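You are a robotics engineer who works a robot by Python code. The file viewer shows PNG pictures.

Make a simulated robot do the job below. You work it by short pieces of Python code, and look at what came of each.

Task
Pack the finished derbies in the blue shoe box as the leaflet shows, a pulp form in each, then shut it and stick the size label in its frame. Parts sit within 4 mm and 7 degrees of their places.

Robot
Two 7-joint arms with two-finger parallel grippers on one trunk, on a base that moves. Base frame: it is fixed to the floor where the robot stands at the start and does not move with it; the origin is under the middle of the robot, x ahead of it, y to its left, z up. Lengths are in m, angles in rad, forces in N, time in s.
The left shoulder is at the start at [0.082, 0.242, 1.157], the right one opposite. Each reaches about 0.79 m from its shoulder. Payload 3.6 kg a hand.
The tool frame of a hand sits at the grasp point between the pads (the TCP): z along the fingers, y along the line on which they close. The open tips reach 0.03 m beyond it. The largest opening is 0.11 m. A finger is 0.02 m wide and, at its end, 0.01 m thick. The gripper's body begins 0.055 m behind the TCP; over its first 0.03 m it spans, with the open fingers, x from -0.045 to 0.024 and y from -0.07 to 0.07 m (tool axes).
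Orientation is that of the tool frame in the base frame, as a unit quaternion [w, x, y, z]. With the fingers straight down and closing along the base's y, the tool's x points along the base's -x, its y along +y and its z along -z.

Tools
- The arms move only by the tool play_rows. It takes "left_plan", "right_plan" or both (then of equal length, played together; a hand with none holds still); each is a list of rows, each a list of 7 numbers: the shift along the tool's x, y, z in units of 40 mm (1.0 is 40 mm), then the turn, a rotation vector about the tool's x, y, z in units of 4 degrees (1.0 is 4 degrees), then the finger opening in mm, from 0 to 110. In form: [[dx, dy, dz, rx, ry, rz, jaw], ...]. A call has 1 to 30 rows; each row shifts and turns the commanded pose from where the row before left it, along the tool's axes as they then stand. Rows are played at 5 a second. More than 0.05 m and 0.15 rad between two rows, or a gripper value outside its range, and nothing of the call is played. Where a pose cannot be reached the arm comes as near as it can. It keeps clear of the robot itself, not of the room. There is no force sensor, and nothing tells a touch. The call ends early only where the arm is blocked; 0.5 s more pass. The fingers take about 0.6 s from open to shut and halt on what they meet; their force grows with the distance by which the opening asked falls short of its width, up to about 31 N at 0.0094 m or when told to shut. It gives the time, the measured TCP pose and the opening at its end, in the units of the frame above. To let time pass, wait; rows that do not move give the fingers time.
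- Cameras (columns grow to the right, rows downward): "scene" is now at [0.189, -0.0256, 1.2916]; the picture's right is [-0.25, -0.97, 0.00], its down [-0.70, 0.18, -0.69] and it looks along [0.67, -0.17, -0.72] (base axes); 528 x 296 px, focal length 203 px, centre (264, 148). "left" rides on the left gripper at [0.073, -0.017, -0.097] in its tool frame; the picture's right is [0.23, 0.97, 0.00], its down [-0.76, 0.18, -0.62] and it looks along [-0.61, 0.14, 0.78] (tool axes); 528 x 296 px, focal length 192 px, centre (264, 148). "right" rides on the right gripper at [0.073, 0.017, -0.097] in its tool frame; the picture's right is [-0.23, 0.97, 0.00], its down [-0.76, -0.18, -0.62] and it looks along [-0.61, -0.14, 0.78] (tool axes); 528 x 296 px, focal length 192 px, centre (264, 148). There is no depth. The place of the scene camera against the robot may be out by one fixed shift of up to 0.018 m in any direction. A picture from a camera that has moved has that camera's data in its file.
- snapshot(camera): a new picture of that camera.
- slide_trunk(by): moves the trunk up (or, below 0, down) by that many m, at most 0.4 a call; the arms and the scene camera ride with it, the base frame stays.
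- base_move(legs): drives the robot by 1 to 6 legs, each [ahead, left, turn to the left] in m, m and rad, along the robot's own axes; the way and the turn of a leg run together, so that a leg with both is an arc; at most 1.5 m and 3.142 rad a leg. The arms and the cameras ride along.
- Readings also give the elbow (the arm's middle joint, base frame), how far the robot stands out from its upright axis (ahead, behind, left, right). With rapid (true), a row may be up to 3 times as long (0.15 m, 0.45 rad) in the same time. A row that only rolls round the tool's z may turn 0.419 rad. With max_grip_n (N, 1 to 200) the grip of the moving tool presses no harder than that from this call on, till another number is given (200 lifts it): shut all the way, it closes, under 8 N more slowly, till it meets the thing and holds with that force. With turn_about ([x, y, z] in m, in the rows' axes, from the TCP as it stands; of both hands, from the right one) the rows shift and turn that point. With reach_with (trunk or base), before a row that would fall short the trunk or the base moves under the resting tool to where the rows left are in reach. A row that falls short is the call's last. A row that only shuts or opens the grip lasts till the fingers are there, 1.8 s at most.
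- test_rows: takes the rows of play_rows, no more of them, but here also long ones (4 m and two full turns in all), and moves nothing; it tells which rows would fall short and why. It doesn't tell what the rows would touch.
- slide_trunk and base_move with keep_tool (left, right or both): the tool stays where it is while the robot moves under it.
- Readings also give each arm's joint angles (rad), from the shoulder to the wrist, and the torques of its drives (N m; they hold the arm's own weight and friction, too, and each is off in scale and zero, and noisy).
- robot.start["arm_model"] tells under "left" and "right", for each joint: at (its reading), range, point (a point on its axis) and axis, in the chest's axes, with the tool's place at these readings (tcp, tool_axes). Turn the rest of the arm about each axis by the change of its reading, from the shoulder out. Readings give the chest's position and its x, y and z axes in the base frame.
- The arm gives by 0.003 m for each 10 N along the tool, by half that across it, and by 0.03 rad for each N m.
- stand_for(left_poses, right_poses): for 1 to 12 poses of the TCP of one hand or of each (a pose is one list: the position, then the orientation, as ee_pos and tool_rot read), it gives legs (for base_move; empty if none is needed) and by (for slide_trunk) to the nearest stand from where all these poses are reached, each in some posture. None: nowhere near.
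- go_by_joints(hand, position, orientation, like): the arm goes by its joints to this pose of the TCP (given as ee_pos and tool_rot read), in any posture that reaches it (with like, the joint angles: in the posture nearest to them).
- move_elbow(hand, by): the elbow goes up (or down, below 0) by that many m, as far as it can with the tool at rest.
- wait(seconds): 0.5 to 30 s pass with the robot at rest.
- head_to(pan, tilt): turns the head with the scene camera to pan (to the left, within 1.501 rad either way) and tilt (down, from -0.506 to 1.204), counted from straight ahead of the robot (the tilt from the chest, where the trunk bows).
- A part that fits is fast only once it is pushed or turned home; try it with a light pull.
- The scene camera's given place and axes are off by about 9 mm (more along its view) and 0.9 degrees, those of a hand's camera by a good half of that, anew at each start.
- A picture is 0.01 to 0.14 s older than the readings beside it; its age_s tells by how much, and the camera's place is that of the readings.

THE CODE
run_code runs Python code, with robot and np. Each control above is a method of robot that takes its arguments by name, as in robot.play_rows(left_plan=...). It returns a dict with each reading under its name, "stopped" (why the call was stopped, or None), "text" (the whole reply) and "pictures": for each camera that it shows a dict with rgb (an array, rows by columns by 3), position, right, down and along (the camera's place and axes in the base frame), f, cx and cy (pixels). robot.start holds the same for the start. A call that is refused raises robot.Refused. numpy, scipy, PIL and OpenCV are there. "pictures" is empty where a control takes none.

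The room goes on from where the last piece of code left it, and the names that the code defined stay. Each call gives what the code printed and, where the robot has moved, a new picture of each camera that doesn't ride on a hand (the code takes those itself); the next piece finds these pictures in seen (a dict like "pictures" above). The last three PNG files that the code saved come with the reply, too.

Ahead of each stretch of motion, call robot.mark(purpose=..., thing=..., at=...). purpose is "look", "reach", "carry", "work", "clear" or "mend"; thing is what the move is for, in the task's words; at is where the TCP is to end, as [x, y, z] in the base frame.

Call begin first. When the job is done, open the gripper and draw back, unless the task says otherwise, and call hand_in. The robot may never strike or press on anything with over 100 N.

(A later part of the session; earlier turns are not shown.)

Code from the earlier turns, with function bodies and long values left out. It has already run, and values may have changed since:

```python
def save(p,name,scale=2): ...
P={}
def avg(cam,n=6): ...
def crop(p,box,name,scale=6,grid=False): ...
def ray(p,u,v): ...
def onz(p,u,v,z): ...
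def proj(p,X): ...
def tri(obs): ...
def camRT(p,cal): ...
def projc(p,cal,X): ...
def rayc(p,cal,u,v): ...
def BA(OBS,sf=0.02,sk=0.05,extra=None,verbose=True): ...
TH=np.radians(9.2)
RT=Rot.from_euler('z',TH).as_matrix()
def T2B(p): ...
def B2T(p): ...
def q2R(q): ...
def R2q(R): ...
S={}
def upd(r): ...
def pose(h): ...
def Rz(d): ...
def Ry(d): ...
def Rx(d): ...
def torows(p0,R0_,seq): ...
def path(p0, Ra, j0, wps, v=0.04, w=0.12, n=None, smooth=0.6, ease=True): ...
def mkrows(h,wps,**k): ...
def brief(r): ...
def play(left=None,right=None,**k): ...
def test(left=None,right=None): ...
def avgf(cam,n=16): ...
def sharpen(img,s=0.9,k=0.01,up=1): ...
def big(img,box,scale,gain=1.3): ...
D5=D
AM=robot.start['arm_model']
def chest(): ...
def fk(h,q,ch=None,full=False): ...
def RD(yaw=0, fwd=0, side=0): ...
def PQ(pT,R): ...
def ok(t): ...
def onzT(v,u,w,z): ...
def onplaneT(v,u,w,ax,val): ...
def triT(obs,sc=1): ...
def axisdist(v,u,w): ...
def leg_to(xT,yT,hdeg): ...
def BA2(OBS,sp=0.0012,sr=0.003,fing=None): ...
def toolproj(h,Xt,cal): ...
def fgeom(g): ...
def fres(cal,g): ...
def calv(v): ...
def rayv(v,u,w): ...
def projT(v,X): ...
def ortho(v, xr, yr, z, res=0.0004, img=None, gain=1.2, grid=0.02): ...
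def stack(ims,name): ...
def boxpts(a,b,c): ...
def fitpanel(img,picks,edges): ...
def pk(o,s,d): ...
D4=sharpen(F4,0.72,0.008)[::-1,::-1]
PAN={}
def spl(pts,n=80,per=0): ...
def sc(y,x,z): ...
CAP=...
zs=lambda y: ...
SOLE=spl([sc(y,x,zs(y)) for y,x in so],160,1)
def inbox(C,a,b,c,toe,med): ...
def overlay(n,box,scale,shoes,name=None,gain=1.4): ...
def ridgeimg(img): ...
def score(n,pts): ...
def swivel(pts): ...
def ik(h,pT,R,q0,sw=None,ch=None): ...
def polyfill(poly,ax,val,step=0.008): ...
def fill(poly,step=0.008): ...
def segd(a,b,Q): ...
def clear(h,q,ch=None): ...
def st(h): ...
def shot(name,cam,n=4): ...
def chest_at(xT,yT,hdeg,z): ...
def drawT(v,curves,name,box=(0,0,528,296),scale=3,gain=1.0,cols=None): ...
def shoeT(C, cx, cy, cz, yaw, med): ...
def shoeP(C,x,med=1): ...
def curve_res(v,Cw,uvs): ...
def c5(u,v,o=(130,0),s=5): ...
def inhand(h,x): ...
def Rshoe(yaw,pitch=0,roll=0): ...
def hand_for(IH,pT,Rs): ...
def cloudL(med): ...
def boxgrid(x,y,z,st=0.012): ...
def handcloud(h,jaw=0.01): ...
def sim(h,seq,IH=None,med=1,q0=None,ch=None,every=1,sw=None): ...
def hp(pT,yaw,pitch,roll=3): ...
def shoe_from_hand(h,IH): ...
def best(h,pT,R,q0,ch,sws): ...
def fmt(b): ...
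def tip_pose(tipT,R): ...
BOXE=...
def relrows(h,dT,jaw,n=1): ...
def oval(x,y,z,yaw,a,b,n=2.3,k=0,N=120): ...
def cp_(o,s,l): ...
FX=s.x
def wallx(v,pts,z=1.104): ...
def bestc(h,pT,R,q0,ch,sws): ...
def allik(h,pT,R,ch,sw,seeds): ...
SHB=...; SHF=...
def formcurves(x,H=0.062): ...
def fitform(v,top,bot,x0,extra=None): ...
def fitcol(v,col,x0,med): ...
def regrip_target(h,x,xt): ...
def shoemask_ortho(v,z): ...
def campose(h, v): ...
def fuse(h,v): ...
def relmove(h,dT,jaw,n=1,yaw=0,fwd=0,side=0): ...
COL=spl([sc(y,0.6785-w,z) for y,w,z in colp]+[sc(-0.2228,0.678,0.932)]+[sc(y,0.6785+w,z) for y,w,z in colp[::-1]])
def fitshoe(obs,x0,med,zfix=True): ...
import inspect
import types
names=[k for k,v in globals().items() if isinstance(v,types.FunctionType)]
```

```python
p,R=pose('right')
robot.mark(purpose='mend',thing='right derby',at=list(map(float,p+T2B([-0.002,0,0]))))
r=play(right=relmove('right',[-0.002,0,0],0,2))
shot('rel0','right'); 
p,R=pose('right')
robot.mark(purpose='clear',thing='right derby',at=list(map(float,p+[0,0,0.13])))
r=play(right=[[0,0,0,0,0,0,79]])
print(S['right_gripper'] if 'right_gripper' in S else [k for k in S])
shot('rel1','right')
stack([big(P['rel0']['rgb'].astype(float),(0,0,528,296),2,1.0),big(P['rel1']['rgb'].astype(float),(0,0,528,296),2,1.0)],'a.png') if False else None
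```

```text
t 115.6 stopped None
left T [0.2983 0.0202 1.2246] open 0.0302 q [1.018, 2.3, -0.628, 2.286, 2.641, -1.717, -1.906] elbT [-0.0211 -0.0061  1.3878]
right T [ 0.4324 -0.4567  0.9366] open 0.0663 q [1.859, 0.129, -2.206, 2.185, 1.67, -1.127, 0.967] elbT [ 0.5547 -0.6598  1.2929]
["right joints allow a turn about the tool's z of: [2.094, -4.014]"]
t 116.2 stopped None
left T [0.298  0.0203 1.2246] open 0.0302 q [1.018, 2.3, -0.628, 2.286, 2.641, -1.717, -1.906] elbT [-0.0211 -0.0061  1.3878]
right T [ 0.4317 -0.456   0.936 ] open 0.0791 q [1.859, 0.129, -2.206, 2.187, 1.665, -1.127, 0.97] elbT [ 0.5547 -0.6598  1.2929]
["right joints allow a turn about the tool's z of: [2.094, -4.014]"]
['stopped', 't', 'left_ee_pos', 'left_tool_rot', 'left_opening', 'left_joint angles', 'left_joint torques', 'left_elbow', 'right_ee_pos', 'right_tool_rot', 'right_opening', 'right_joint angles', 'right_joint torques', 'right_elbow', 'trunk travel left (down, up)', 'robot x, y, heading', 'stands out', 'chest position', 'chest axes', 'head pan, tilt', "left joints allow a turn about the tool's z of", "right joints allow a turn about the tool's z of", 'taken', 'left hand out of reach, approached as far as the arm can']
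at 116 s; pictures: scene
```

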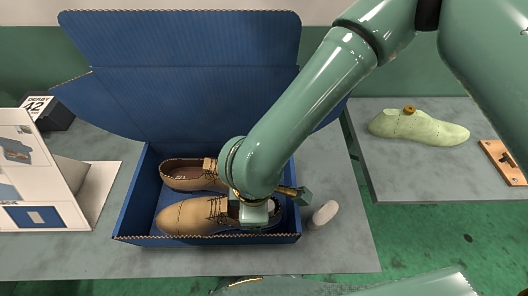

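```python
stack([big(P['rel0']['rgb'].astype(float),(0,0,528,296),2,1.2),big(P['rel1']['rgb'].astype(float),(0,0,528,296),2,1.2)],'a.png')
q=np.array(S['right_joint angles'])
sws=range(-80,81,20)
for stand in [(0.151,-0.47,10,1.254),(0.151,-0.42,10,1.28),(0.13,-0.37,0,1.28),(0.11,-0.37,0,1.30),(0.12,-0.40,5,1.30),(0.12,-0.37,0,1.254)]:
    ch=chest_at(*stand);print(stand)
    for nm,pT,R in [('pick128',[0.421,-0.614,0.933],RD(128)),('pickup',[0.421,-0.614,1.06],RD(128)),('over',[0.532,-0.2716,1.05],RD(90,5)),('place',[0.532,-0.2716,0.963],RD(90,5))]:
        print('  ',nm,best('right',pT,R,q,ch,sws),bestc('right',pT,R,q,ch,sws))
```

```text
(0.151, -0.47, 10, 1.254)
   pick128 None none
   pickup None none
   over (np.float64(0.20597095024945128), -80, array([ 1.75, -0.2 , -1.71,  1.35,  2.14, -1.75,  0.69]), np.float64(0.041), np.float64(0.246)) 0.067 sw-34 m0.02 q2 -0.4
   place (np.float64(0.1766297821694276), -80, array([ 1.61, -0.22, -1.84,  1.29,  1.96, -1.58,  0.62]), np.float64(0.042), np.float64(0.214)) 0.064 sw-45 m0.02 q2 -0.4
(0.151, -0.42, 10, 1.28)
   pick128 None none
   pickup None none
   over (np.float64(0.3629378453205628), -80, array([ 1.71, -0.04, -1.75,  1.56,  2.05, -1.68,  0.71]), np.float64(0.038), np.float64(0.246)) 0.067 sw-21 m0.02 q2 -0.4
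   place (np.float64(0.3278566009441578), -80, array([ 1.56, -0.07, -1.88,  1.47,  1.86, -1.52,  0.65]), np.float64(0.034), np.float64(0.214)) 0.067 sw-31 m0.02 q2 -0.4
(0.13, -0.37, 0, 1.28)
   pick128 (np.float64(0.17041729718208876), -80, array([ 1.4 ,  1.08, -1.93,  2.34,  1.49, -1.49, -0.43]), np.float64(0.161), np.float64(0.562)) 0.161 sw-56 m0.02 q2 0.8
   pickup None none
   over (np.float64(0.3124699295678787), -80, array([ 1.7 , -0.09, -1.75,  1.49,  2.05, -1.67,  0.52]), np.float64(0.066), np.float64(0.246)) 0.067 sw-25 m0.02 q2 -0.4
   place (np.float64(0.27708514700048903), -80, array([ 1.55, -0.12, -1.88,  1.41,  1.87, -1.5 ,  0.45]), np.float64(0.067), np.float64(0.214)) 0.067 sw-36 m0.02 q2 -0.4
(0.11, -0.37, 0, 1.3)
   pick128 (np.float64(0.286066240336484), -80, array([ 1.34,  1.03, -1.9 ,  2.23,  1.48, -1.45, -0.5 ]), np.float64(0.161), np.float64(0.562)) 0.161 sw-54 m0.02 q2 0.8
   pickup (np.float64(0.10100312138607093), -80, array([ 1.81,  1.1 , -1.96,  2.41,  1.92, -1.62, -0.44]), np.float64(0.183), np.float64(0.582)) 0.183 sw-58 m0.02 q2 0.9
   over (np.float64(0.29651516998728455), -80, array([ 1.65, -0.1 , -1.78,  1.39,  2.02, -1.62,  0.42]), np.float64(0.067), np.float64(0.246)) 0.067 sw-28 m0.02 q2 -0.4
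   place (np.float64(0.25424947270143494), -80, array([ 1.5 , -0.15, -1.9 ,  1.28,  1.85, -1.46,  0.34]), np.float64(0.067), np.float64(0.214)) 0.067 sw-37 m0.02 q2 -0.4
(0.12, -0.4, 5, 1.3)
   pick128 (np.float64(0.19193164080751401), -80, array([ 1.32,  1.05, -1.94,  2.32,  1.41, -1.47, -0.32]), np.float64(0.161), np.float64(0.562)) 0.161 sw-80 m0.19 q2 1.0
   pickup None none
   over (np.float64(0.3130920365033732), -80, array([ 1.66, -0.09, -1.78,  1.41,  2.02, -1.63,  0.52]), np.float64(0.066), np.float64(0.246)) 0.067 sw-26 m0.02 q2 -0.4
   place (np.float64(0.27115165742729275), -80, array([ 1.51, -0.13, -1.9 ,  1.3 ,  1.85, -1.47,  0.44]), np.float64(0.067), np.float64(0.214)) 0.067 sw-36 m0.02 q2 -0.4
(0.12, -0.37, 0, 1.254)
   pick128 (np.float64(0.13299685535360384), -80, array([ 1.52,  1.09, -1.94,  2.38,  1.59, -1.53, -0.42]), np.float64(0.161), np.float64(0.562)) 0.161 sw-57 m0.02 q2 0.9
   pickup None none
   over (np.float64(0.31769873705437035), -80, array([ 1.76, -0.08, -1.71,  1.49,  2.11, -1.72,  0.52]), np.float64(0.067), np.float64(0.246)) 0.067 sw-22 m0.02 q2 -0.4
   place (np.float64(0.28884847063182767), -80, array([ 1.62, -0.11, -1.84,  1.43,  1.92, -1.55,  0.46]), np.float64(0.067), np.float64(0.214)) 0.067 sw-32 m0.02 q2 -0.4
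at 116 s; pictures: a.png
```

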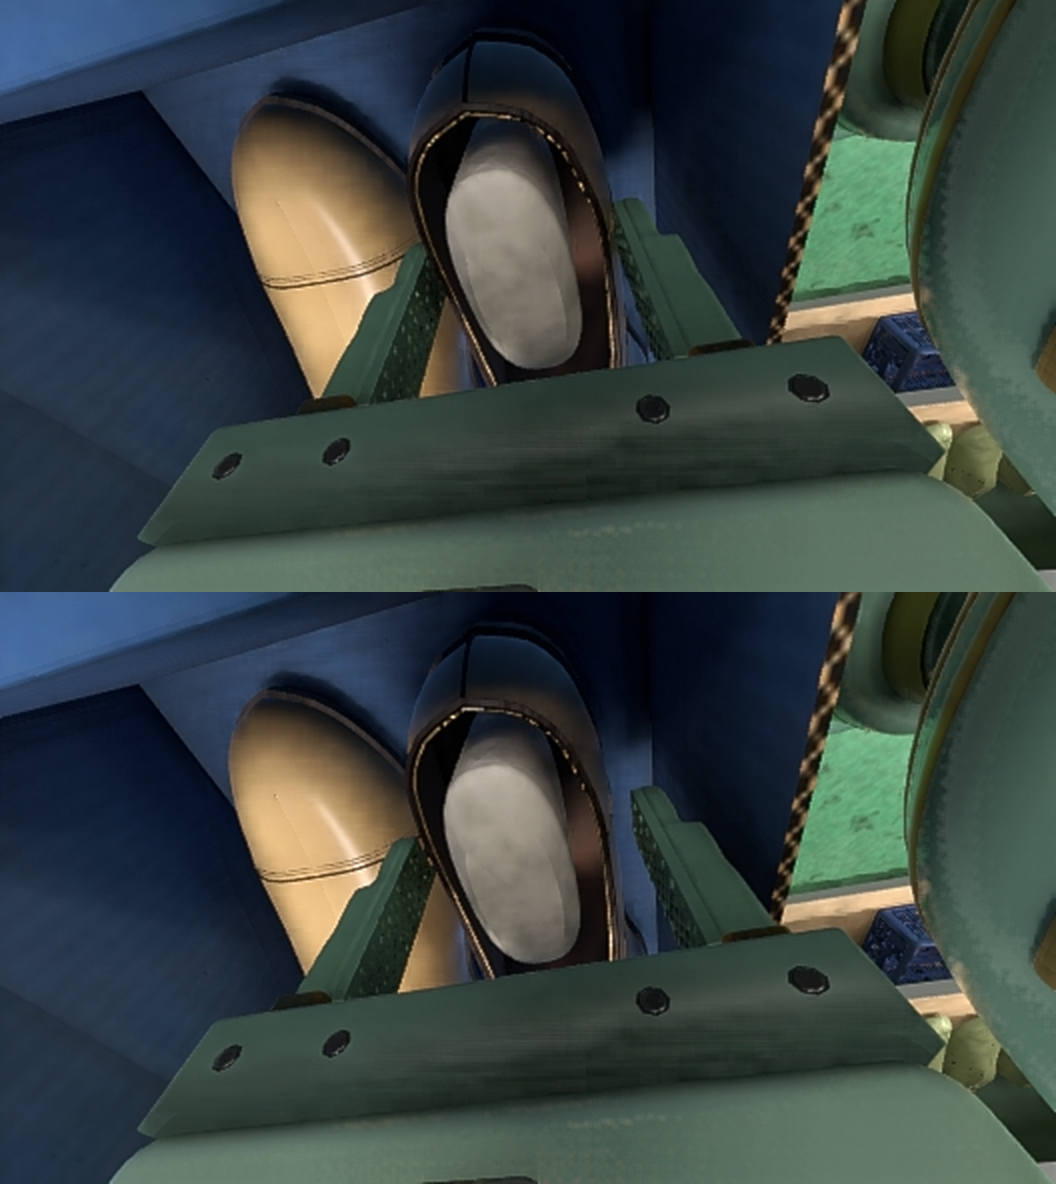

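```python
p,R=pose('right')
r=play(right=mkrows('right',[(p+[0,0,0.05],R,79),(p+[0,0,0.125],R,62)],v=0.035))
shot('upR','right')
q=np.array(S['right_joint angles'])
sws=range(-90,-29,15)
for stand in [(0.11,-0.37,0,1.33),(0.09,-0.37,0,1.30),(0.09,-0.37,0,1.33),(0.10,-0.35,0,1.33),(0.10,-0.37,-5,1.33)]:
    ch=chest_at(*stand);print(stand)
    for nm,pT,R in [('pick128',[0.421,-0.614,0.933],RD(128)),('pickup',[0.421,-0.614,1.06],RD(128)),('over',[0.532,-0.2716,1.06],RD(90,7)),('place',[0.532,-0.2716,0.963],RD(90,7))]:
        print('  ',nm,best('right',pT,R,q,ch,sws),bestc('right',pT,R,q,ch,sws))
save(P['upR'],'a.png')
```

```text
t 117.8 stopped None
left T [0.2979 0.0201 1.2246] open 0.0302 q [1.019, 2.295, -0.637, 2.292, 2.628, -1.71, -1.902] elbT [-0.023  -0.0059  1.3903]
right T [ 0.4313 -0.4577  1.0614] open 0.0618 q [2.154, 0.237, -1.998, 2.286, 2.103, -1.22, 0.834] elbT [ 0.5276 -0.694   1.3903]
["right joints allow a turn about the tool's z of: [0.873, -4.538]"]
(0.11, -0.37, 0, 1.33)
   pick128 (np.float64(0.3689116638366956), -90, array([ 0.97,  1.02, -1.56,  2.14,  1.42, -1.56, -0.57]), np.float64(0.161), np.float64(0.562)) 0.161 sw-52 m0.02 q2 0.7
   pickup (np.float64(0.14209552217303933), -90, array([ 1.34,  1.11, -1.56,  2.37,  1.86, -1.79, -0.41]), np.float64(0.183), np.float64(0.582)) 0.183 sw-57 m0.02 q2 0.9
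   over (np.float64(0.3087754096774584), -90, array([ 1.5 , -0.09, -1.68,  1.38,  1.87, -1.73,  0.47]), np.float64(0.073), np.float64(0.252)) 0.073 sw-30 m0.02 q2 -0.4
   place (np.float64(0.2632620856446213), -90, array([ 1.34, -0.14, -1.81,  1.23,  1.68, -1.52,  0.34]), np.float64(0.073), np.float64(0.215)) 0.073 sw-41 m0.02 q2 -0.4
(0.09, -0.37, 0, 1.3)
   pick128 (np.float64(0.3527949247970281), -90, array([ 1.08,  1.02, -1.56,  2.16,  1.54, -1.61, -0.56]), np.float64(0.161), np.float64(0.562)) 0.161 sw-52 m0.02 q2 0.7
   pickup (np.float64(0.1750606644344308), -90, array([ 1.47,  1.1 , -1.57,  2.34,  1.99, -1.84, -0.41]), np.float64(0.183), np.float64(0.582)) 0.183 sw-56 m0.02 q2 0.8
   over (np.float64(0.3043872320543852), -90, array([ 1.56, -0.1 , -1.64,  1.34,  1.94, -1.78,  0.43]), np.float64(0.073), np.float64(0.252)) 0.073 sw-30 m0.04 q2 -0.4
   place (np.float64(0.2679494346243696), -90, array([ 1.4 , -0.13, -1.76,  1.22,  1.74, -1.58,  0.32]), np.float64(0.073), np.float64(0.215)) 0.073 sw-38 m0.02 q2 -0.4
(0.09, -0.37, 0, 1.33)
   pick128 (np.float64(0.4343509884159684), -90, array([ 1.  ,  0.99, -1.56,  2.08,  1.46, -1.55, -0.61]), np.float64(0.161), np.float64(0.562)) 0.161 sw-51 m0.02 q2 0.7
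   pickup (np.float64(0.21518522788486116), -90, array([ 1.36,  1.08, -1.57,  2.3 ,  1.88, -1.79, -0.45]), np.float64(0.183), np.float64(0.582)) 0.183 sw-55 m0.02 q2 0.8
   over (np.float64(0.29365568607234926), -90, array([ 1.5 , -0.11, -1.68,  1.3 ,  1.88, -1.72,  0.39]), np.float64(0.073), np.float64(0.252)) 0.073 sw-30 m0.02 q2 -0.4
   place (np.float64(0.2427547998468655), -90, array([ 1.34, -0.16, -1.8 ,  1.13,  1.69, -1.51,  0.26]), np.float64(0.073), np.float64(0.215)) 0.073 sw-42 m0.02 q2 -0.4
(0.1, -0.35, 0, 1.33)
   pick128 (np.float64(0.40416153731631965), -90, array([ 0.91,  1.06, -1.47,  2.11,  1.45, -1.56, -0.66]), np.float64(0.161), np.float64(0.562)) 0.161 sw-52 m0.02 q2 0.8
   pickup (np.float64(0.18167294162679593), -90, array([ 1.31,  1.17, -1.52,  2.33,  1.87, -1.79, -0.5 ]), np.float64(0.183), np.float64(0.582)) 0.183 sw-59 m0.02 q2 0.9
   over (np.float64(0.36896719792516597), -90, array([ 1.5 , -0.03, -1.68,  1.42,  1.87, -1.73,  0.44]), np.float64(0.073), np.float64(0.252)) 0.073 sw-30 m0.07 q2 -0.3
   place (np.float64(0.3235533442337708), -90, array([ 1.34, -0.08, -1.8 ,  1.27,  1.67, -1.52,  0.32]), np.float64(0.073), np.float64(0.215)) 0.073 sw-34 m0.02 q2 -0.4
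(0.1, -0.37, -5, 1.33)
   pick128 (np.float64(0.4723675494557691), -90, array([ 1.09,  0.89, -1.65,  2.04,  1.48, -1.55, -0.63]), np.float64(0.161), np.float64(0.562)) 0.161 sw-49 m0.02 q2 0.6
   pickup (np.float64(0.2569205911244663), -90, array([ 1.41,  0.97, -1.61,  2.26,  1.89, -1.78, -0.47]), np.float64(0.183), np.float64(0.582)) 0.183 sw-50 m0.02 q2 0.7
   over (np.float64(0.18642197489922255), -90, array([ 1.5 , -0.22, -1.68,  1.23,  1.88, -1.71,  0.34]), np.float64(0.073), np.float64(0.252)) 0.073 sw-44 m0.02 q2 -0.4
   place (np.float64(0.13418192390809514), -90, array([ 1.33, -0.27, -1.82,  1.06,  1.7 , -1.5 ,  0.2 ]), np.float64(0.073), np.float64(0.215)) 0.073 sw-58 m0.02 q2 -0.4
at 118 s; pictures: scene, a.png
```

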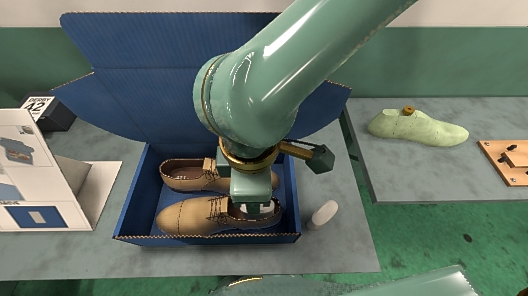

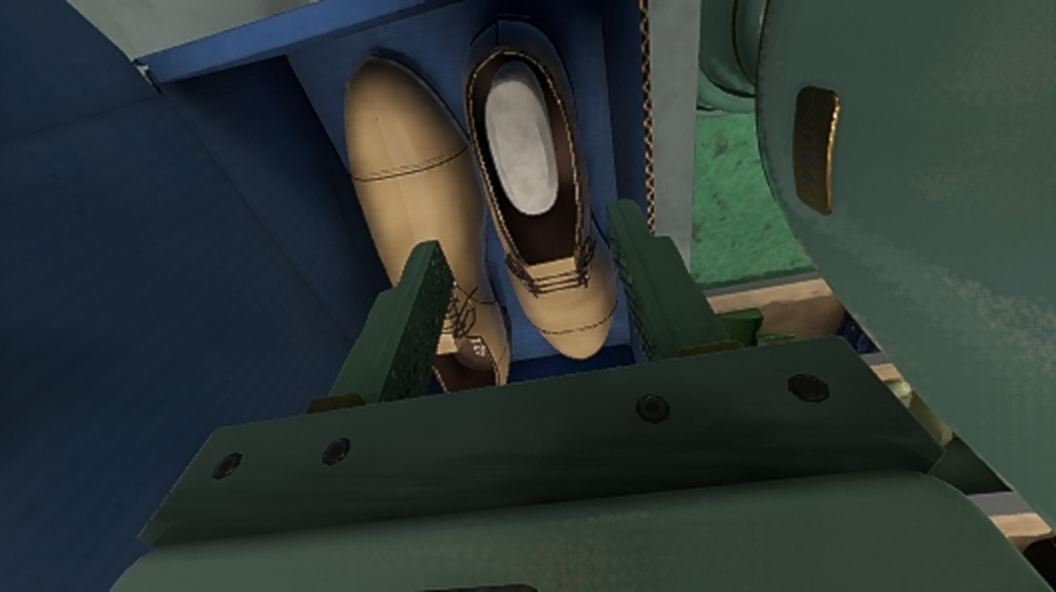

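```python
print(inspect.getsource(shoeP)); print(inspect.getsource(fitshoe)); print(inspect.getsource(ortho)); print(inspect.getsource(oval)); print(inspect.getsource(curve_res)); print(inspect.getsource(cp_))
cur=[shoeP(COL,SHF,-1),shoeP(CAP,SHF,-1),shoeP(SOLE,SHF,-1),shoeP(COL,SHB,1),shoeP(CAP,SHB,1),shoeP(SOLE,SHB,1),BOXE]
drawT('upR',cur,'a.png',box=(130,0,370,210),scale=5,gain=1.3)
print(FX)
```

```text
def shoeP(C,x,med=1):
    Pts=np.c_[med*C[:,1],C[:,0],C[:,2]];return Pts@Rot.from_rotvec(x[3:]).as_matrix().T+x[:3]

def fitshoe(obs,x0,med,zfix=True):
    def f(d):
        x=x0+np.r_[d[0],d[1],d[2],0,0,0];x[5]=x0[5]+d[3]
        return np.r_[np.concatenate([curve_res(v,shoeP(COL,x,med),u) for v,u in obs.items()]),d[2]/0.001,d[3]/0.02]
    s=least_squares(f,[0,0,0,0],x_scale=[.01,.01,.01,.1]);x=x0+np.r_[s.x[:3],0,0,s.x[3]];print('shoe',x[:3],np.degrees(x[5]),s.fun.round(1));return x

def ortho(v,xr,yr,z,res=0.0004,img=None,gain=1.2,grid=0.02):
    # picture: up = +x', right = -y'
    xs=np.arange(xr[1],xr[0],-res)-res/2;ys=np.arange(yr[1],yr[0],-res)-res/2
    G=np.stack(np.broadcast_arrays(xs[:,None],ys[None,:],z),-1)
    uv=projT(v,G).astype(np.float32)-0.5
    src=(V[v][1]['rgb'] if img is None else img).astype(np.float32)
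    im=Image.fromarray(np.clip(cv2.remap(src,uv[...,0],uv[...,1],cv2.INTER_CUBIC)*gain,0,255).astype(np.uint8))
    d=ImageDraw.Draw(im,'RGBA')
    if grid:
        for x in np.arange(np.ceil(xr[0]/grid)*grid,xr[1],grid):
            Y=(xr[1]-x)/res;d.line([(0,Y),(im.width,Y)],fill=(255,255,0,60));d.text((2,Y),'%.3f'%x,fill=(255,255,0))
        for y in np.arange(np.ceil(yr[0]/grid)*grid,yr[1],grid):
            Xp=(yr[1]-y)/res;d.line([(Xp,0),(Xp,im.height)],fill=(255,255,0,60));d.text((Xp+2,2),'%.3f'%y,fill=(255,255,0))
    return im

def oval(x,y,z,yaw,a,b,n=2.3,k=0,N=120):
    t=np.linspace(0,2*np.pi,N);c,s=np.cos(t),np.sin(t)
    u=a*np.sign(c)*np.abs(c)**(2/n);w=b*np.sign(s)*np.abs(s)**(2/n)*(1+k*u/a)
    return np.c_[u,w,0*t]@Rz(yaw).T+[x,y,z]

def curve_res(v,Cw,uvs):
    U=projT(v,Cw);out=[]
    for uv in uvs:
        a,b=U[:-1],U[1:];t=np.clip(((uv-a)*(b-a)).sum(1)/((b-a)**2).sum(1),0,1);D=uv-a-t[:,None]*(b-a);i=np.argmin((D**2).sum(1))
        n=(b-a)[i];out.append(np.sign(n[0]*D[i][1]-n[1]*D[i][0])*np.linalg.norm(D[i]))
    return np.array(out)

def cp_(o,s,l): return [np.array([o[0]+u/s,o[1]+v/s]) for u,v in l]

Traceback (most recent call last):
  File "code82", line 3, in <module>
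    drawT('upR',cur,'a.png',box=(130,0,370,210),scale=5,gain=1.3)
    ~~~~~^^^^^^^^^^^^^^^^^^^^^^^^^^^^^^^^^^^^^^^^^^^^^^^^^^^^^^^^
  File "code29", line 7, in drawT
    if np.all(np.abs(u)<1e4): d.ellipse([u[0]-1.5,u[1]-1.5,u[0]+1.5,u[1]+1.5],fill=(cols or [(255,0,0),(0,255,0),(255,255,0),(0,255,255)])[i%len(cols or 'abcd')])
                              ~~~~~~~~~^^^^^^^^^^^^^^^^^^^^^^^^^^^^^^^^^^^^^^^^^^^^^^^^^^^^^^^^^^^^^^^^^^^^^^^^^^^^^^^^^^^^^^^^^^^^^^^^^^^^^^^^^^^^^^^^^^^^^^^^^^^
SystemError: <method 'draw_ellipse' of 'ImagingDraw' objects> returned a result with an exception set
at 118 s; pictures: none, as the robot has not moved
```

```python
print(type(BOXE), np.shape(BOXE))
cur=[shoeP(COL,SHF,-1),shoeP(CAP,SHF,-1),shoeP(SOLE,SHF,-1),shoeP(COL,SHB,1),shoeP(CAP,SHB,1),shoeP(SOLE,SHB,1),np.concatenate([np.reshape(b,(-1,3)) for b in BOXE])]
drawT('upR',cur,'a.png',box=(130,0,370,210),scale=5,gain=1.3)
print(FX)
```

```text
<class 'list'> (6, 50, 3)
[  0.421   -0.6139   0.9139 -52.3256   0.0375   0.0178   2.4159   0.8117  -0.6164  82.1077   0.0359   0.0164]
at 118 s; pictures: a.png
```

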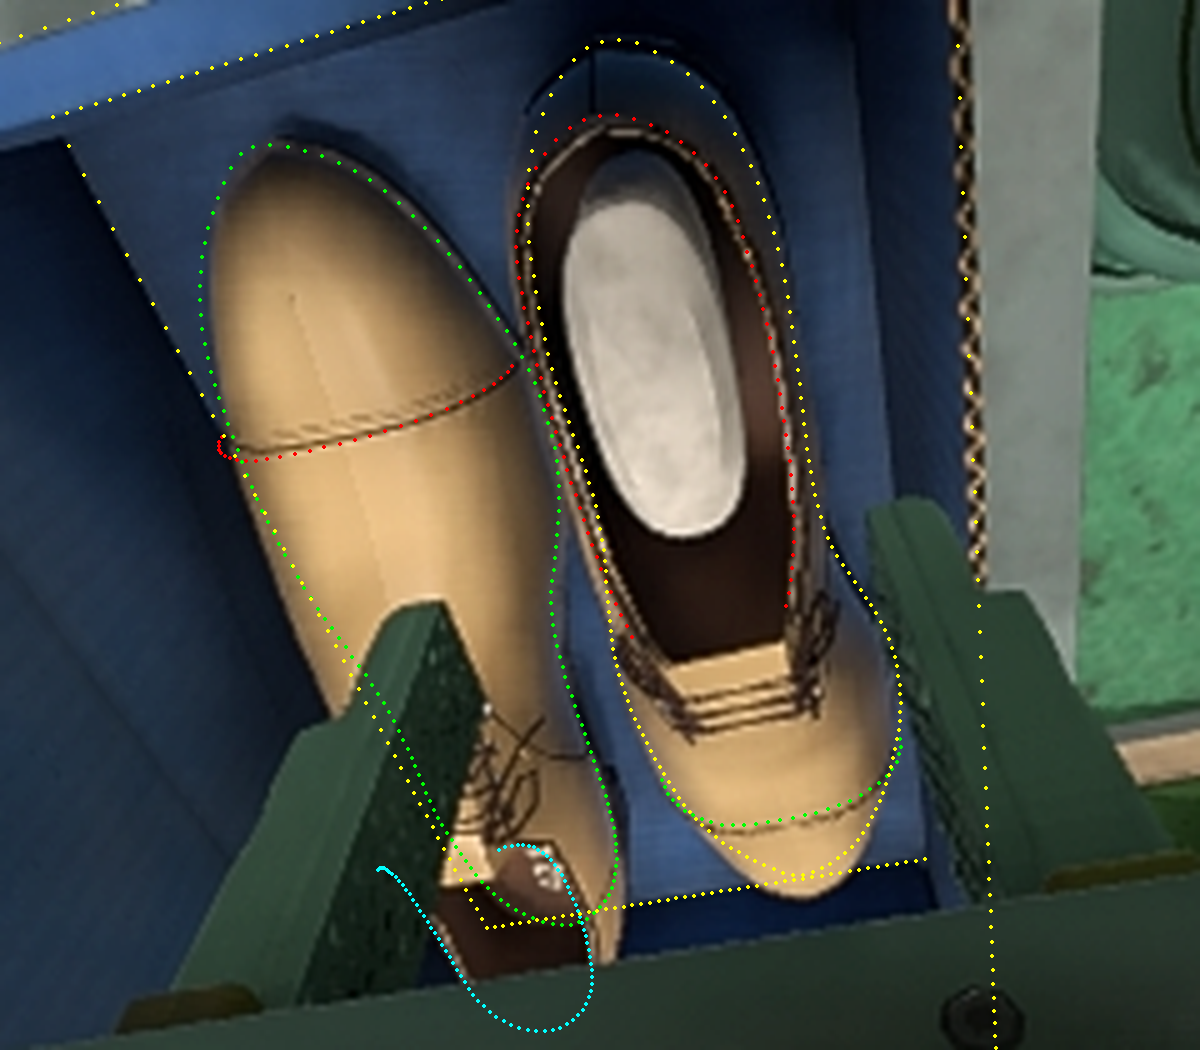

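```python
for h in ['left','right']: print(h,np.round(AM[h]['range'],2).tolist())
HB=np.array([0.582,0,0.963]);YH={'left':-0.203,'right':-0.535};SG={'left':1,'right':-1};EY=np.array([0,1.,0])
def lidf(phi):
    a=np.radians(phi);return np.array([-np.cos(a),0,np.sin(a)]),np.array([-np.sin(a),0,-np.cos(a)])
def wingpose(h,phi,th,u=0.097,w=0.164,al=60,c=1,back=0):
    d,n=lidf(phi);t=np.radians(th);e=SG[h]*EY*np.cos(t)+n*np.sin(t);a=np.radians(al)
    z=-(np.cos(a)*e+np.sin(a)*d);x=c*(-np.sin(a)*e+np.cos(a)*d)
    return HB+YH[h]*EY+w*d+u*e-back*z,RT@np.c_[x,np.cross(z,x),z]
def flappose(h,phi,psi,y,r=0.075,be=30,c=1,back=0):
    d,n=lidf(phi);t=np.radians(psi);f_=d*np.cos(t)+n*np.sin(t);b=np.radians(be);s=SG[h]*EY
    z=-(np.cos(b)*f_+np.sin(b)*s);x=c*(-np.sin(b)*f_+np.cos(b)*s)
    return HB+y*EY+0.21*d+r*f_-back*z,RT@np.c_[x,np.cross(z,x),z]
def marg(h,q):
    rg=np.array(AM[h]['range']);return min((q-rg[:,0]).min(),(rg[:,1]-q).min())
def chain(h,poses,q0,ch,sw=None,show=True):
    q=np.array(q0);out=[]
    for i,(p,R) in enumerate(poses):
        q,e=ik(h,p,R,q,sw if i==0 else None,ch);out.append((q.copy(),e,marg(h,q),swivel(fk(h,q,ch,True)[2])))
        if show: print('   ',p.round(3),q.round(2),'e%.1f m%.2f sw%d'%out[-1][1:])
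    return out
qR=np.array([1.8,0.5,-1.7,1.8,2.0,-1.6,0.5]);qL=np.array([2.0,1.0,-1.8,1.8,2.4,-1.7,-0.3])
print(S['left_joint angles'],S['right_joint angles'])
ch=chest_at(0.09,-0.369,0,1.33)
for c in (1,-1):
  for h,q0,sw in [('right',qR,-70),('left',qL,70)]:
    print(h,'wing c',c)
    chain(h,[wingpose(h,90,t,c=c) for t in (0,30,60,90,110)]+[wingpose(h,p,98,c=c) for p in (75,60,45)],q0,ch,sw)
```

```text
left [[-1.15, 2.97], [-0.4, 2.57], [-2.57, 2.57], [0.03, 2.51], [-2.86, 2.86], [-2.86, 2.86], [-3.0, 3.0]]
right [[-1.15, 2.97], [-0.4, 2.57], [-2.57, 2.57], [0.03, 2.51], [-2.86, 2.86], [-2.86, 2.86], [-3.0, 3.0]]
[1.019, 2.295, -0.637, 2.292, 2.628, -1.71, -1.902] [2.154, 0.237, -1.998, 2.286, 2.103, -1.22, 0.834]
right wing c 1
    [ 0.582 -0.632  1.127] [ 1.93  0.94 -2.13  1.57  2.61 -1.21  2.24] e0.0 m0.26 sw-69
    [ 0.534 -0.619  1.127] [ 2.23  1.06 -2.45  2.03  2.08 -0.75  2.98] e0.0 m0.02 sw-65
    [ 0.498 -0.584  1.127] [ 2.24  1.06 -2.55  2.04  2.26 -0.52  2.98] e86.7 m0.02 sw-62
    [ 0.485 -0.535  1.127] [ 2.09  0.92 -2.55  2.05  2.55 -0.13  2.98] e161.6 m0.02 sw-56
    [ 0.491 -0.502  1.127] [ 1.23  0.56 -1.3   2.27  2.84  2.65  0.7 ] e0.0 m0.02 sw-108
    [ 0.447 -0.522  1.097] [ 1.51  0.62 -1.92  2.49  2.84  2.23  1.27] e15.2 m0.02 sw-85
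    [ 0.417 -0.522  1.057] [-0.63 -0.38 -0.35  2.49  2.38  0.92 -0.18] e8.7 m0.02 sw133
    [ 0.398 -0.522  1.011] [-0.79 -0.33 -0.23  2.3   2.62  0.2   0.13] e0.0 m0.07 sw120
left wing c 1
    [ 0.582 -0.106  1.127] [ 0.78  0.47 -0.14  1.57  2.41 -2.81 -2.98] e0.4 m0.02 sw154
    [ 0.534 -0.119  1.127] [ 0.52  0.45 -0.    2.03  2.12 -2.65 -2.55] e0.0 m0.21 sw156
    [ 0.498 -0.154  1.127] [ 0.42  0.44 -0.15  2.35  1.81 -2.62 -1.94] e0.0 m0.17 sw153
    [ 0.485 -0.203  1.127] [ 0.73  0.57 -0.75  2.4   1.77 -2.75 -0.88] e0.0 m0.11 sw132
    [ 0.491 -0.236  1.127] [ 1.18  0.54 -1.26  2.27  1.96 -2.74 -0.18] e0.0 m0.12 sw111
    [ 0.447 -0.216  1.097] [ 0.74  0.6  -1.18  2.49  1.23 -2.65 -0.63] e15.1 m0.02 sw124
    [ 0.417 -0.216  1.057] [ 0.52  0.69 -1.44  2.49  0.28 -2.27 -0.83] e8.6 m0.02 sw129
    [ 0.398 -0.216  1.011] [ 0.53  0.72 -1.75  2.3  -0.18 -2.18 -0.61] e0.0 m0.21 sw129
right wing c -1
    [ 0.582 -0.632  1.127] [ 1.93  0.94 -2.13  1.57  2.61 -1.21 -0.9 ] e0.0 m0.26 sw-70
    [ 0.534 -0.619  1.127] [ 2.08  1.13 -2.24  2.03  2.02 -0.87 -0.08] e0.0 m0.32 sw-72
    [ 0.498 -0.584  1.127] [ 2.01  1.1  -2.15  2.35  1.4  -1.06  1.16] e0.0 m0.17 sw-75
    [ 0.485 -0.535  1.127] [ 2.02  0.72 -2.15  2.4   1.4  -1.45  2.24] e0.0 m0.11 sw-67
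    [ 0.491 -0.502  1.127] [ 2.07  0.43 -2.16  2.27  1.64 -1.56  2.7 ] e0.0 m0.24 sw-58
    [ 0.447 -0.522  1.097] [ 0.85  0.64 -1.28  2.49  1.26 -2.61  2.59] e15.2 m0.02 sw-118
    [ 0.417 -0.522  1.057] [-0.17  0.38 -0.77  2.49 -0.23 -1.65  1.42] e8.8 m0.02 sw-171
    [ 0.398 -0.522  1.011] [-0.21  0.58 -0.95  2.3  -0.75 -1.41  1.85] e0.0 m0.21 sw-168
left wing c -1
    [ 0.582 -0.106  1.127] [ 1.93  0.94 -2.13  1.57  2.61 -1.21 -0.9 ] e0.0 m0.26 sw70
    [ 0.534 -0.119  1.127] [ 2.08  1.13 -2.24  2.03  2.02 -0.87 -0.08] e0.0 m0.32 sw72
    [ 0.498 -0.154  1.127] [ 2.01  1.1  -2.15  2.35  1.4  -1.06  1.16] e0.0 m0.17 sw75
    [ 0.485 -0.203  1.127] [ 2.02  0.72 -2.15  2.4   1.4  -1.45  2.24] e0.0 m0.11 sw67
    [ 0.491 -0.236  1.127] [ 2.07  0.43 -2.16  2.27  1.64 -1.56  2.7 ] e0.0 m0.24 sw58
    [ 0.447 -0.216  1.097] [ 0.74  0.61 -1.18  2.49  1.23 -2.65  2.51] e15.0 m0.02 sw124
    [ 0.417 -0.216  1.057] [ 0.52  0.69 -1.44  2.49  0.28 -2.27  2.31] e8.6 m0.02 sw129
    [ 0.398 -0.216  1.011] [ 0.53  0.72 -1.75  2.3  -0.18 -2.18  2.53] e0.0 m0.21 sw129
at 118 s; pictures: none, as the robot has not moved
```

```python
def summ(o): return 'emax %.1f mmin %.2f q4max %.2f q2max %.2f q7 %.1f..%.1f sw %s'%(max(a[1] for a in o),min(a[2] for a in o),max(a[0][3] for a in o),max(a[0][1] for a in o),min(a[0][6] for a in o),max(a[0][6] for a in o),[round(a[3]) for a in o][::2])
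for xb in (0.06,0.03,0.0,-0.04):
  for z in (1.28,1.36,1.44):
    ch=chest_at(xb,-0.369,0,z)
    print(xb,z,'form',best('right',[0.532,-0.2716,0.963],RD(90,7),qR,ch,[-90,-70]) is not None)
    for al in (60,80):
        o=chain('right',[wingpose('right',90,t,c=-1,al=al) for t in (0,30,60,90,110)]+[wingpose('right',p,98,c=-1,al=al) for p in (80,70,60,48)],qR,ch,-70,False)
        print('   al',al,summ(o))
```

```text
0.06 1.28 form True
   al 60 emax 26.3 mmin 0.02 q4max 2.49 q2max 1.06 q7 -0.9..3.0 sw [-70, -70, -46, -121, -105]
   al 80 emax 23.8 mmin 0.02 q4max 2.49 q2max 0.86 q7 -0.5..2.6 sw [-70, -59, -36, -43, -119]
0.06 1.36 form True
   al 60 emax 0.0 mmin 0.02 q4max 2.42 q2max 1.04 q7 -1.0..3.0 sw [-70, -75, -65, -71, -99]
   al 80 emax 0.0 mmin 0.02 q4max 2.42 q2max 0.85 q7 -0.6..3.0 sw [-70, -63, -49, -56, -82]
0.06 1.44 form False
   al 60 emax 0.0 mmin 0.02 q4max 2.20 q2max 1.00 q7 -1.1..3.0 sw [-70, -78, -84, -86, -96]
   al 80 emax 0.0 mmin 0.02 q4max 2.18 q2max 0.80 q7 -0.7..3.0 sw [-70, -66, -61, -67, -77]
0.03 1.28 form True
   al 60 emax 8.4 mmin 0.02 q4max 2.49 q2max 0.98 q7 -0.9..2.6 sw [-70, -68, -45, -111, -109]
   al 80 emax 5.5 mmin 0.02 q4max 2.49 q2max 0.80 q7 -0.6..2.9 sw [-70, -58, -35, -42, -120]
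0.03 1.36 form True
   al 60 emax 0.0 mmin 0.02 q4max 2.34 q2max 0.97 q7 -1.0..3.0 sw [-70, -73, -63, -67, -91]
   al 80 emax 0.0 mmin 0.02 q4max 2.33 q2max 0.78 q7 -0.7..3.0 sw [-70, -61, -45, -53, -72]
0.03 1.44 form False
   al 60 emax 0.0 mmin 0.02 q4max 2.12 q2max 0.93 q7 -1.2..3.0 sw [-70, -75, -79, -81, -89]
   al 80 emax 0.0 mmin 0.04 q4max 2.10 q2max 0.72 q7 -0.8..3.0 sw [-70, -62, -54, -62, -71]
0.0 1.28 form True
   al 60 emax 0.0 mmin 0.02 q4max 2.44 q2max 0.91 q7 -0.9..3.0 sw [-70, -65, -43, -49, -86]
   al 80 emax 0.0 mmin 0.02 q4max 2.43 q2max 0.73 q7 -0.7..3.0 sw [-70, -57, -34, -41, -64]
0.0 1.36 form False
   al 60 emax 0.0 mmin 0.02 q4max 2.25 q2max 0.90 q7 -1.1..3.0 sw [-70, -70, -60, -65, -83]
   al 80 emax 0.0 mmin 0.02 q4max 2.24 q2max 0.71 q7 -0.8..3.0 sw [-70, -58, -40, -50, -64]
0.0 1.44 form False
   al 60 emax 0.0 mmin 0.04 q4max 2.03 q2max 0.86 q7 -1.2..3.0 sw [-70, -73, -76, -78, -83]
   al 80 emax 0.0 mmin 0.05 q4max 2.02 q2max 0.64 q7 -0.9..3.0 sw [-70, -57, -45, -56, -64]
-0.04 1.28 form False
   al 60 emax 0.0 mmin 0.02 q4max 2.32 q2max 0.87 q7 -0.9..3.0 sw [-78, -72, -53, -58, -76]
   al 80 emax 0.0 mmin 0.02 q4max 2.31 q2max 0.63 q7 -0.8..3.0 sw [-70, -55, -33, -40, -51]
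-0.04 1.36 form False
   al 60 emax 0.1 mmin 0.02 q4max 2.12 q2max 0.84 q7 -1.1..3.0 sw [-76, -72, -63, -68, -75]
   al 80 emax 0.0 mmin 0.02 q4max 2.11 q2max 0.59 q7 -0.9..3.0 sw [-70, -54, -34, -45, -55]
-0.04 1.44 form False
   al 60 emax 177.3 mmin 0.02 q4max 0.19 q2max 0.21 q7 -1.3..3.0 sw [-70, 117, 141, 74, 8]
   al 80 emax 173.7 mmin 0.02 q4max 0.19 q2max 0.09 q7 -1.2..2.7 sw [-70, 128, 139, 140, 119]
at 118 s; pictures: none, as the robot has not moved
```

```python
q=np.array(S['right_joint angles'])
for stand in [(0.06,-0.365,0,1.254),(0.06,-0.365,0,1.29),(0.06,-0.365,0,1.33)]:
    ch=chest_at(*stand);print(stand)
    chain('right',[(np.array(a),b) for a,b in [([0.36,-0.40,1.08],RD(80)),([0.40,-0.55,1.07],RD(115)),([0.421,-0.614,1.0],RD(128)),([0.421,-0.614,0.933],RD(128)),([0.421,-0.614,1.065],RD(128)),([0.46,-0.44,1.07],RD(105,3)),([0.525,-0.2716,1.06],RD(90,7)),([0.528,-0.2716,0.963],RD(90,7))]],q,ch,-65)
ch=chest_at(0.06,-0.365,0,1.29)
for tl in (5,7,9):
    sim('right',[(T2B([0.532-0.083*np.sin(np.radians(tl)),-0.2716,0.963]),RD(90,tl),48)],q0=qR,ch=ch,sw=-70)
```

```text
(0.06, -0.365, 0, 1.254)
    [ 0.36 -0.4   1.08] [ 2.09  0.29 -1.88  2.21  2.21 -1.41  0.83] e0.0 m0.30 sw-64
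    [ 0.4  -0.55  1.07] [ 1.98  0.86 -1.89  2.33  2.16 -1.65 -0.09] e0.0 m0.18 sw-77
    [ 0.421 -0.614  1.   ] [ 1.79  1.05 -1.94  2.25  1.92 -1.58 -0.56] e0.0 m0.26 sw-79
    [ 0.421 -0.614  0.933] [ 1.61  1.01 -1.98  2.17  1.69 -1.44 -0.6 ] e0.0 m0.34 sw-77
    [ 0.421 -0.614  1.065] [ 1.97  1.07 -1.91  2.27  2.16 -1.71 -0.53] e0.0 m0.24 sw-80
    [ 0.46 -0.44  1.07] [ 1.98  0.44 -1.89  2.    2.15 -1.53  0.11] e0.0 m0.52 sw-70
    [ 0.525 -0.272  1.06 ] [ 1.89 -0.12 -1.88  1.31  2.21 -1.54  0.27] e0.0 m0.28 sw-66
    [ 0.528 -0.272  0.963] [ 1.7  -0.16 -1.98  1.23  2.02 -1.39  0.22] e0.0 m0.24 sw-68
(0.06, -0.365, 0, 1.29)
    [ 0.36 -0.4   1.08] [ 2.    0.27 -1.95  2.19  2.08 -1.36  0.82] e0.0 m0.32 sw-64
    [ 0.4  -0.55  1.07] [ 1.92  0.83 -1.99  2.3   2.02 -1.53 -0.13] e0.0 m0.21 sw-74
    [ 0.421 -0.614  1.   ] [ 1.74  1.   -2.04  2.18  1.8  -1.45 -0.61] e0.0 m0.33 sw-75
    [ 0.421 -0.614  0.933] [ 1.57  0.94 -2.07  2.08  1.6  -1.31 -0.64] e0.0 m0.43 sw-73
    [ 0.421 -0.614  1.065] [ 1.92  1.03 -2.01  2.24  2.02 -1.58 -0.59] e0.0 m0.28 sw-77
    [ 0.46 -0.44  1.07] [ 1.91  0.41 -1.97  1.96  2.05 -1.44  0.08] e0.0 m0.55 sw-68
    [ 0.525 -0.272  1.06 ] [ 1.81 -0.15 -1.93  1.26  2.15 -1.47  0.23] e0.0 m0.26 sw-66
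    [ 0.528 -0.272  0.963] [ 1.61 -0.2  -2.03  1.13  1.98 -1.32  0.16] e0.0 m0.20 sw-68
(0.06, -0.365, 0, 1.33)
    [ 0.36 -0.4   1.08] [ 1.9   0.24 -2.03  2.16  1.95 -1.3   0.82] e0.0 m0.36 sw-64
    [ 0.4  -0.55  1.07] [ 1.86  0.79 -2.1   2.25  1.87 -1.41 -0.16] e0.0 m0.26 sw-71
    [ 0.421 -0.614  1.   ] [ 1.7   0.93 -2.15  2.11  1.68 -1.3  -0.65] e0.0 m0.41 sw-70
    [ 0.421 -0.614  0.933] [ 1.52  0.87 -2.16  1.97  1.51 -1.17 -0.67] e0.0 m0.40 sw-68
    [ 0.421 -0.614  1.065] [ 1.87  0.98 -2.12  2.19  1.88 -1.43 -0.63] e0.0 m0.32 sw-72
    [ 0.46 -0.44  1.07] [ 1.85  0.38 -2.05  1.92  1.95 -1.33  0.05] e0.0 m0.52 sw-66
    [ 0.525 -0.272  1.06 ] [ 1.72 -0.17 -1.99  1.2   2.09 -1.39  0.18] e0.0 m0.23 sw-66
    [ 0.528 -0.272  0.963] [ 1.5  -0.24 -2.08  1.01  1.94 -1.26  0.09] e0.0 m0.16 sw-68
 0 [ 0.525 -0.272  0.963] e0.0 q[ 1.6  -0.2  -2.01  1.12  2.01 -1.35  0.14] sw-70 arm lid[0.175 0.074 0.062] leaf[0.502 0.216] hand 0.007 box 0.019 wall 0.284
 0 [ 0.522 -0.272  0.963] e0.0 q[ 1.6  -0.19 -2.01  1.17  1.95 -1.34  0.19] sw-70 arm lid[0.174 0.083 0.067] leaf[0.505 0.218] hand 0.011 box 0.021 wall 0.289
 0 [ 0.519 -0.272  0.963] e0.0 q[ 1.61 -0.18 -2.01  1.21  1.9  -1.33  0.25] sw-70 arm lid[0.174 0.093 0.072] leaf[0.507 0.221] hand 0.016 box 0.023 wall 0.294
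at 118 s; pictures: none, as the robot has not moved
```

```python
robot.mark(purpose='reach',thing='pulp form',at=list(map(float,T2B([0.421,-0.614,0.933]))))
r=upd(robot.base_move(legs=[leg_to(0.06,-0.365,0)]));brief(r)
x,y,h=S['robot x, y, heading'];print(B2T([x,y,0]),np.degrees(h-TH),S['chest position'],S['stands out'])
shot('s20','scene');shot('r20','right')
fc=formcurves(np.r_[0.421,-0.6139,0.882,0,0,np.radians(-52.3-90)])
cur=[shoeP(COL,SHF,-1),shoeP(COL,SHB,1),np.concatenate(BOXE)]+fc
drawT('s20',cur,'a.png',box=(110,100,400,260),scale=4,gain=1.2)
drawT('r20',cur,'b.png',scale=2,gain=1.2)
```

```text
t 119.6 stopped None
left T [0.2915 0.0939 1.2252] open 0.0302 q [1.019, 2.295, -0.637, 2.292, 2.628, -1.71, -1.902] elbT [-0.0305  0.126   1.3893]
right T [ 0.3385 -0.401   1.061 ] open 0.0618 q [2.154, 0.237, -1.998, 2.286, 2.105, -1.222, 0.834] elbT [ 0.3882 -0.6529  1.3908]
[ 0.0589 -0.359   0.    ] 0.08191628111933635 [0.1495, -0.343, 1.2573] [0.402, 0.279, 0.557, 0.364]
at 120 s; pictures: scene, a.png, b.png
```

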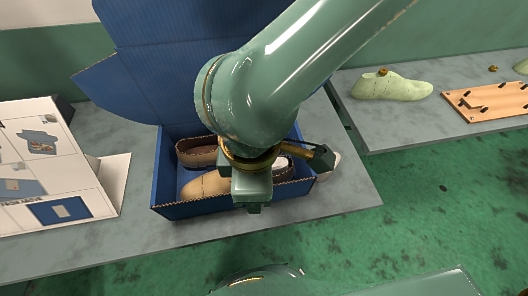

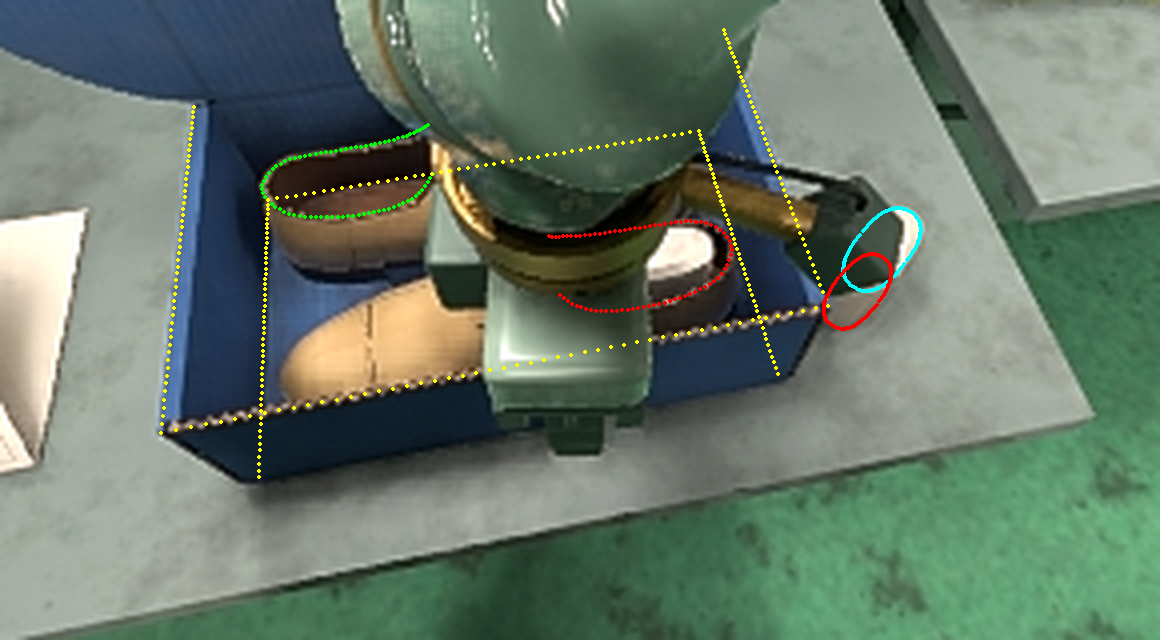

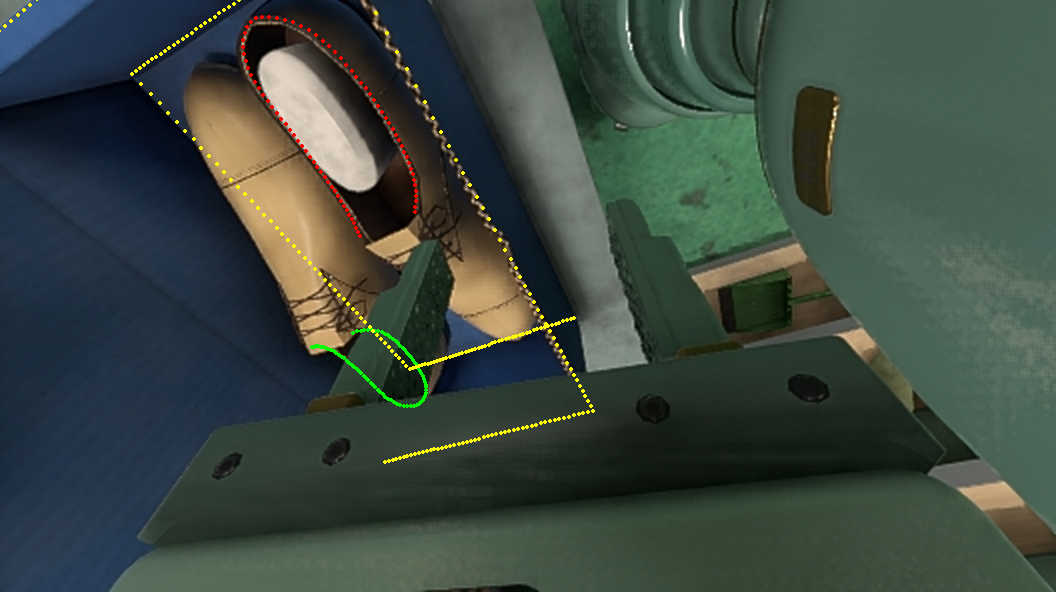

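```python
rows=mkrows('right',[(T2B([0.415,-0.59,1.045]),RD(122),56),(T2B([0.421,-0.614,1.0]),RD(127.7),54),(T2B([0.421,-0.614,0.965]),RD(127.7),54)],v=0.04,w=0.13)
t=test(None,rows);print(ok(t),len(rows))
r=play(right=rows)
shot('f1a','right');shot('f1s','scene')
drawT('f1a',fc,'b.png',box=(170,20,380,180),scale=5,gain=1.1)
```

```text
10 rows: every row is in reach
True 10
t 122.1 stopped None
left T [0.2905 0.0931 1.224 ] open 0.0302 q [1.019, 2.295, -0.637, 2.292, 2.628, -1.71, -1.902] elbT [-0.0298  0.126   1.3885]
right T [ 0.4206 -0.616   0.9643] open 0.0541 q [1.812, 1.002, -2.115, 2.201, 1.778, -1.403, -0.616] elbT [ 0.2994 -0.8532  1.2675]
["right joints allow a turn about the tool's z of: [3.665, -2.443]"]
at 122 s; pictures: scene, b.png
```

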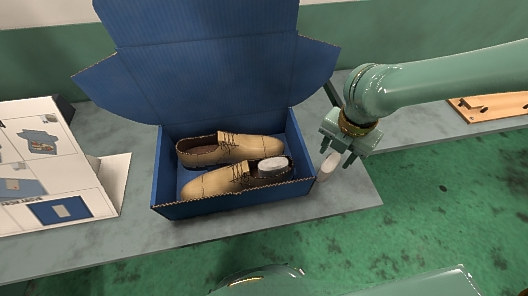

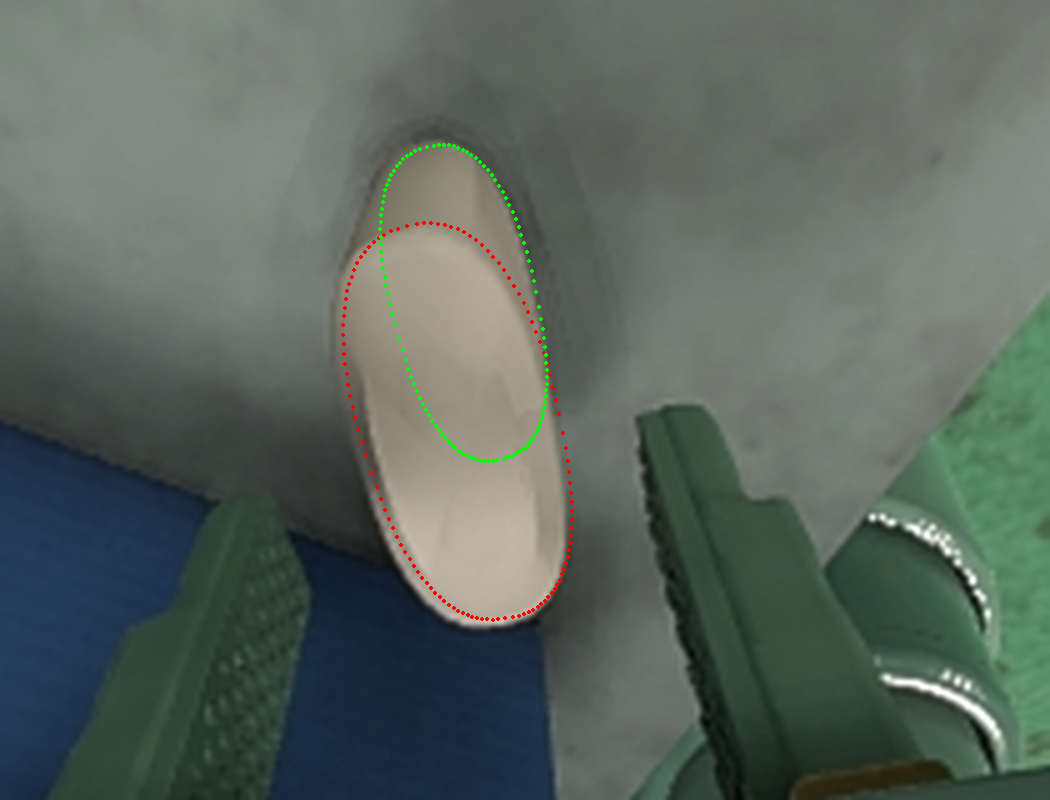

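```python
shot('f1s','scene',8)
f2=formcurves(np.r_[0.4275+0.005,-0.370-0.0965,0.879+0.031,0,0,0]);f1t=formcurves(np.r_[0.532,-0.2716,0.879+0.031,0,0,0])
cur=[shoeP(COL,SHF,-1),shoeP(COL,SHB,1),np.concatenate(BOXE),f2[0],shoeP(CAP,SHF,-1),shoeP(CAP,SHB,1)]
a=drawT('f1s',cur,None,box=(145,110,345,225),scale=6,gain=1.3)
b=big(P['f1s']['rgb'].astype(float),(145,110,345,225),6,1.3)
stack([a,b],'a.png')
print(type(D4),type(D5),type(PAN))
```

```text
<class 'numpy.ndarray'> <class 'numpy.ndarray'> <class 'dict'>
at 122 s; pictures: a.png
```

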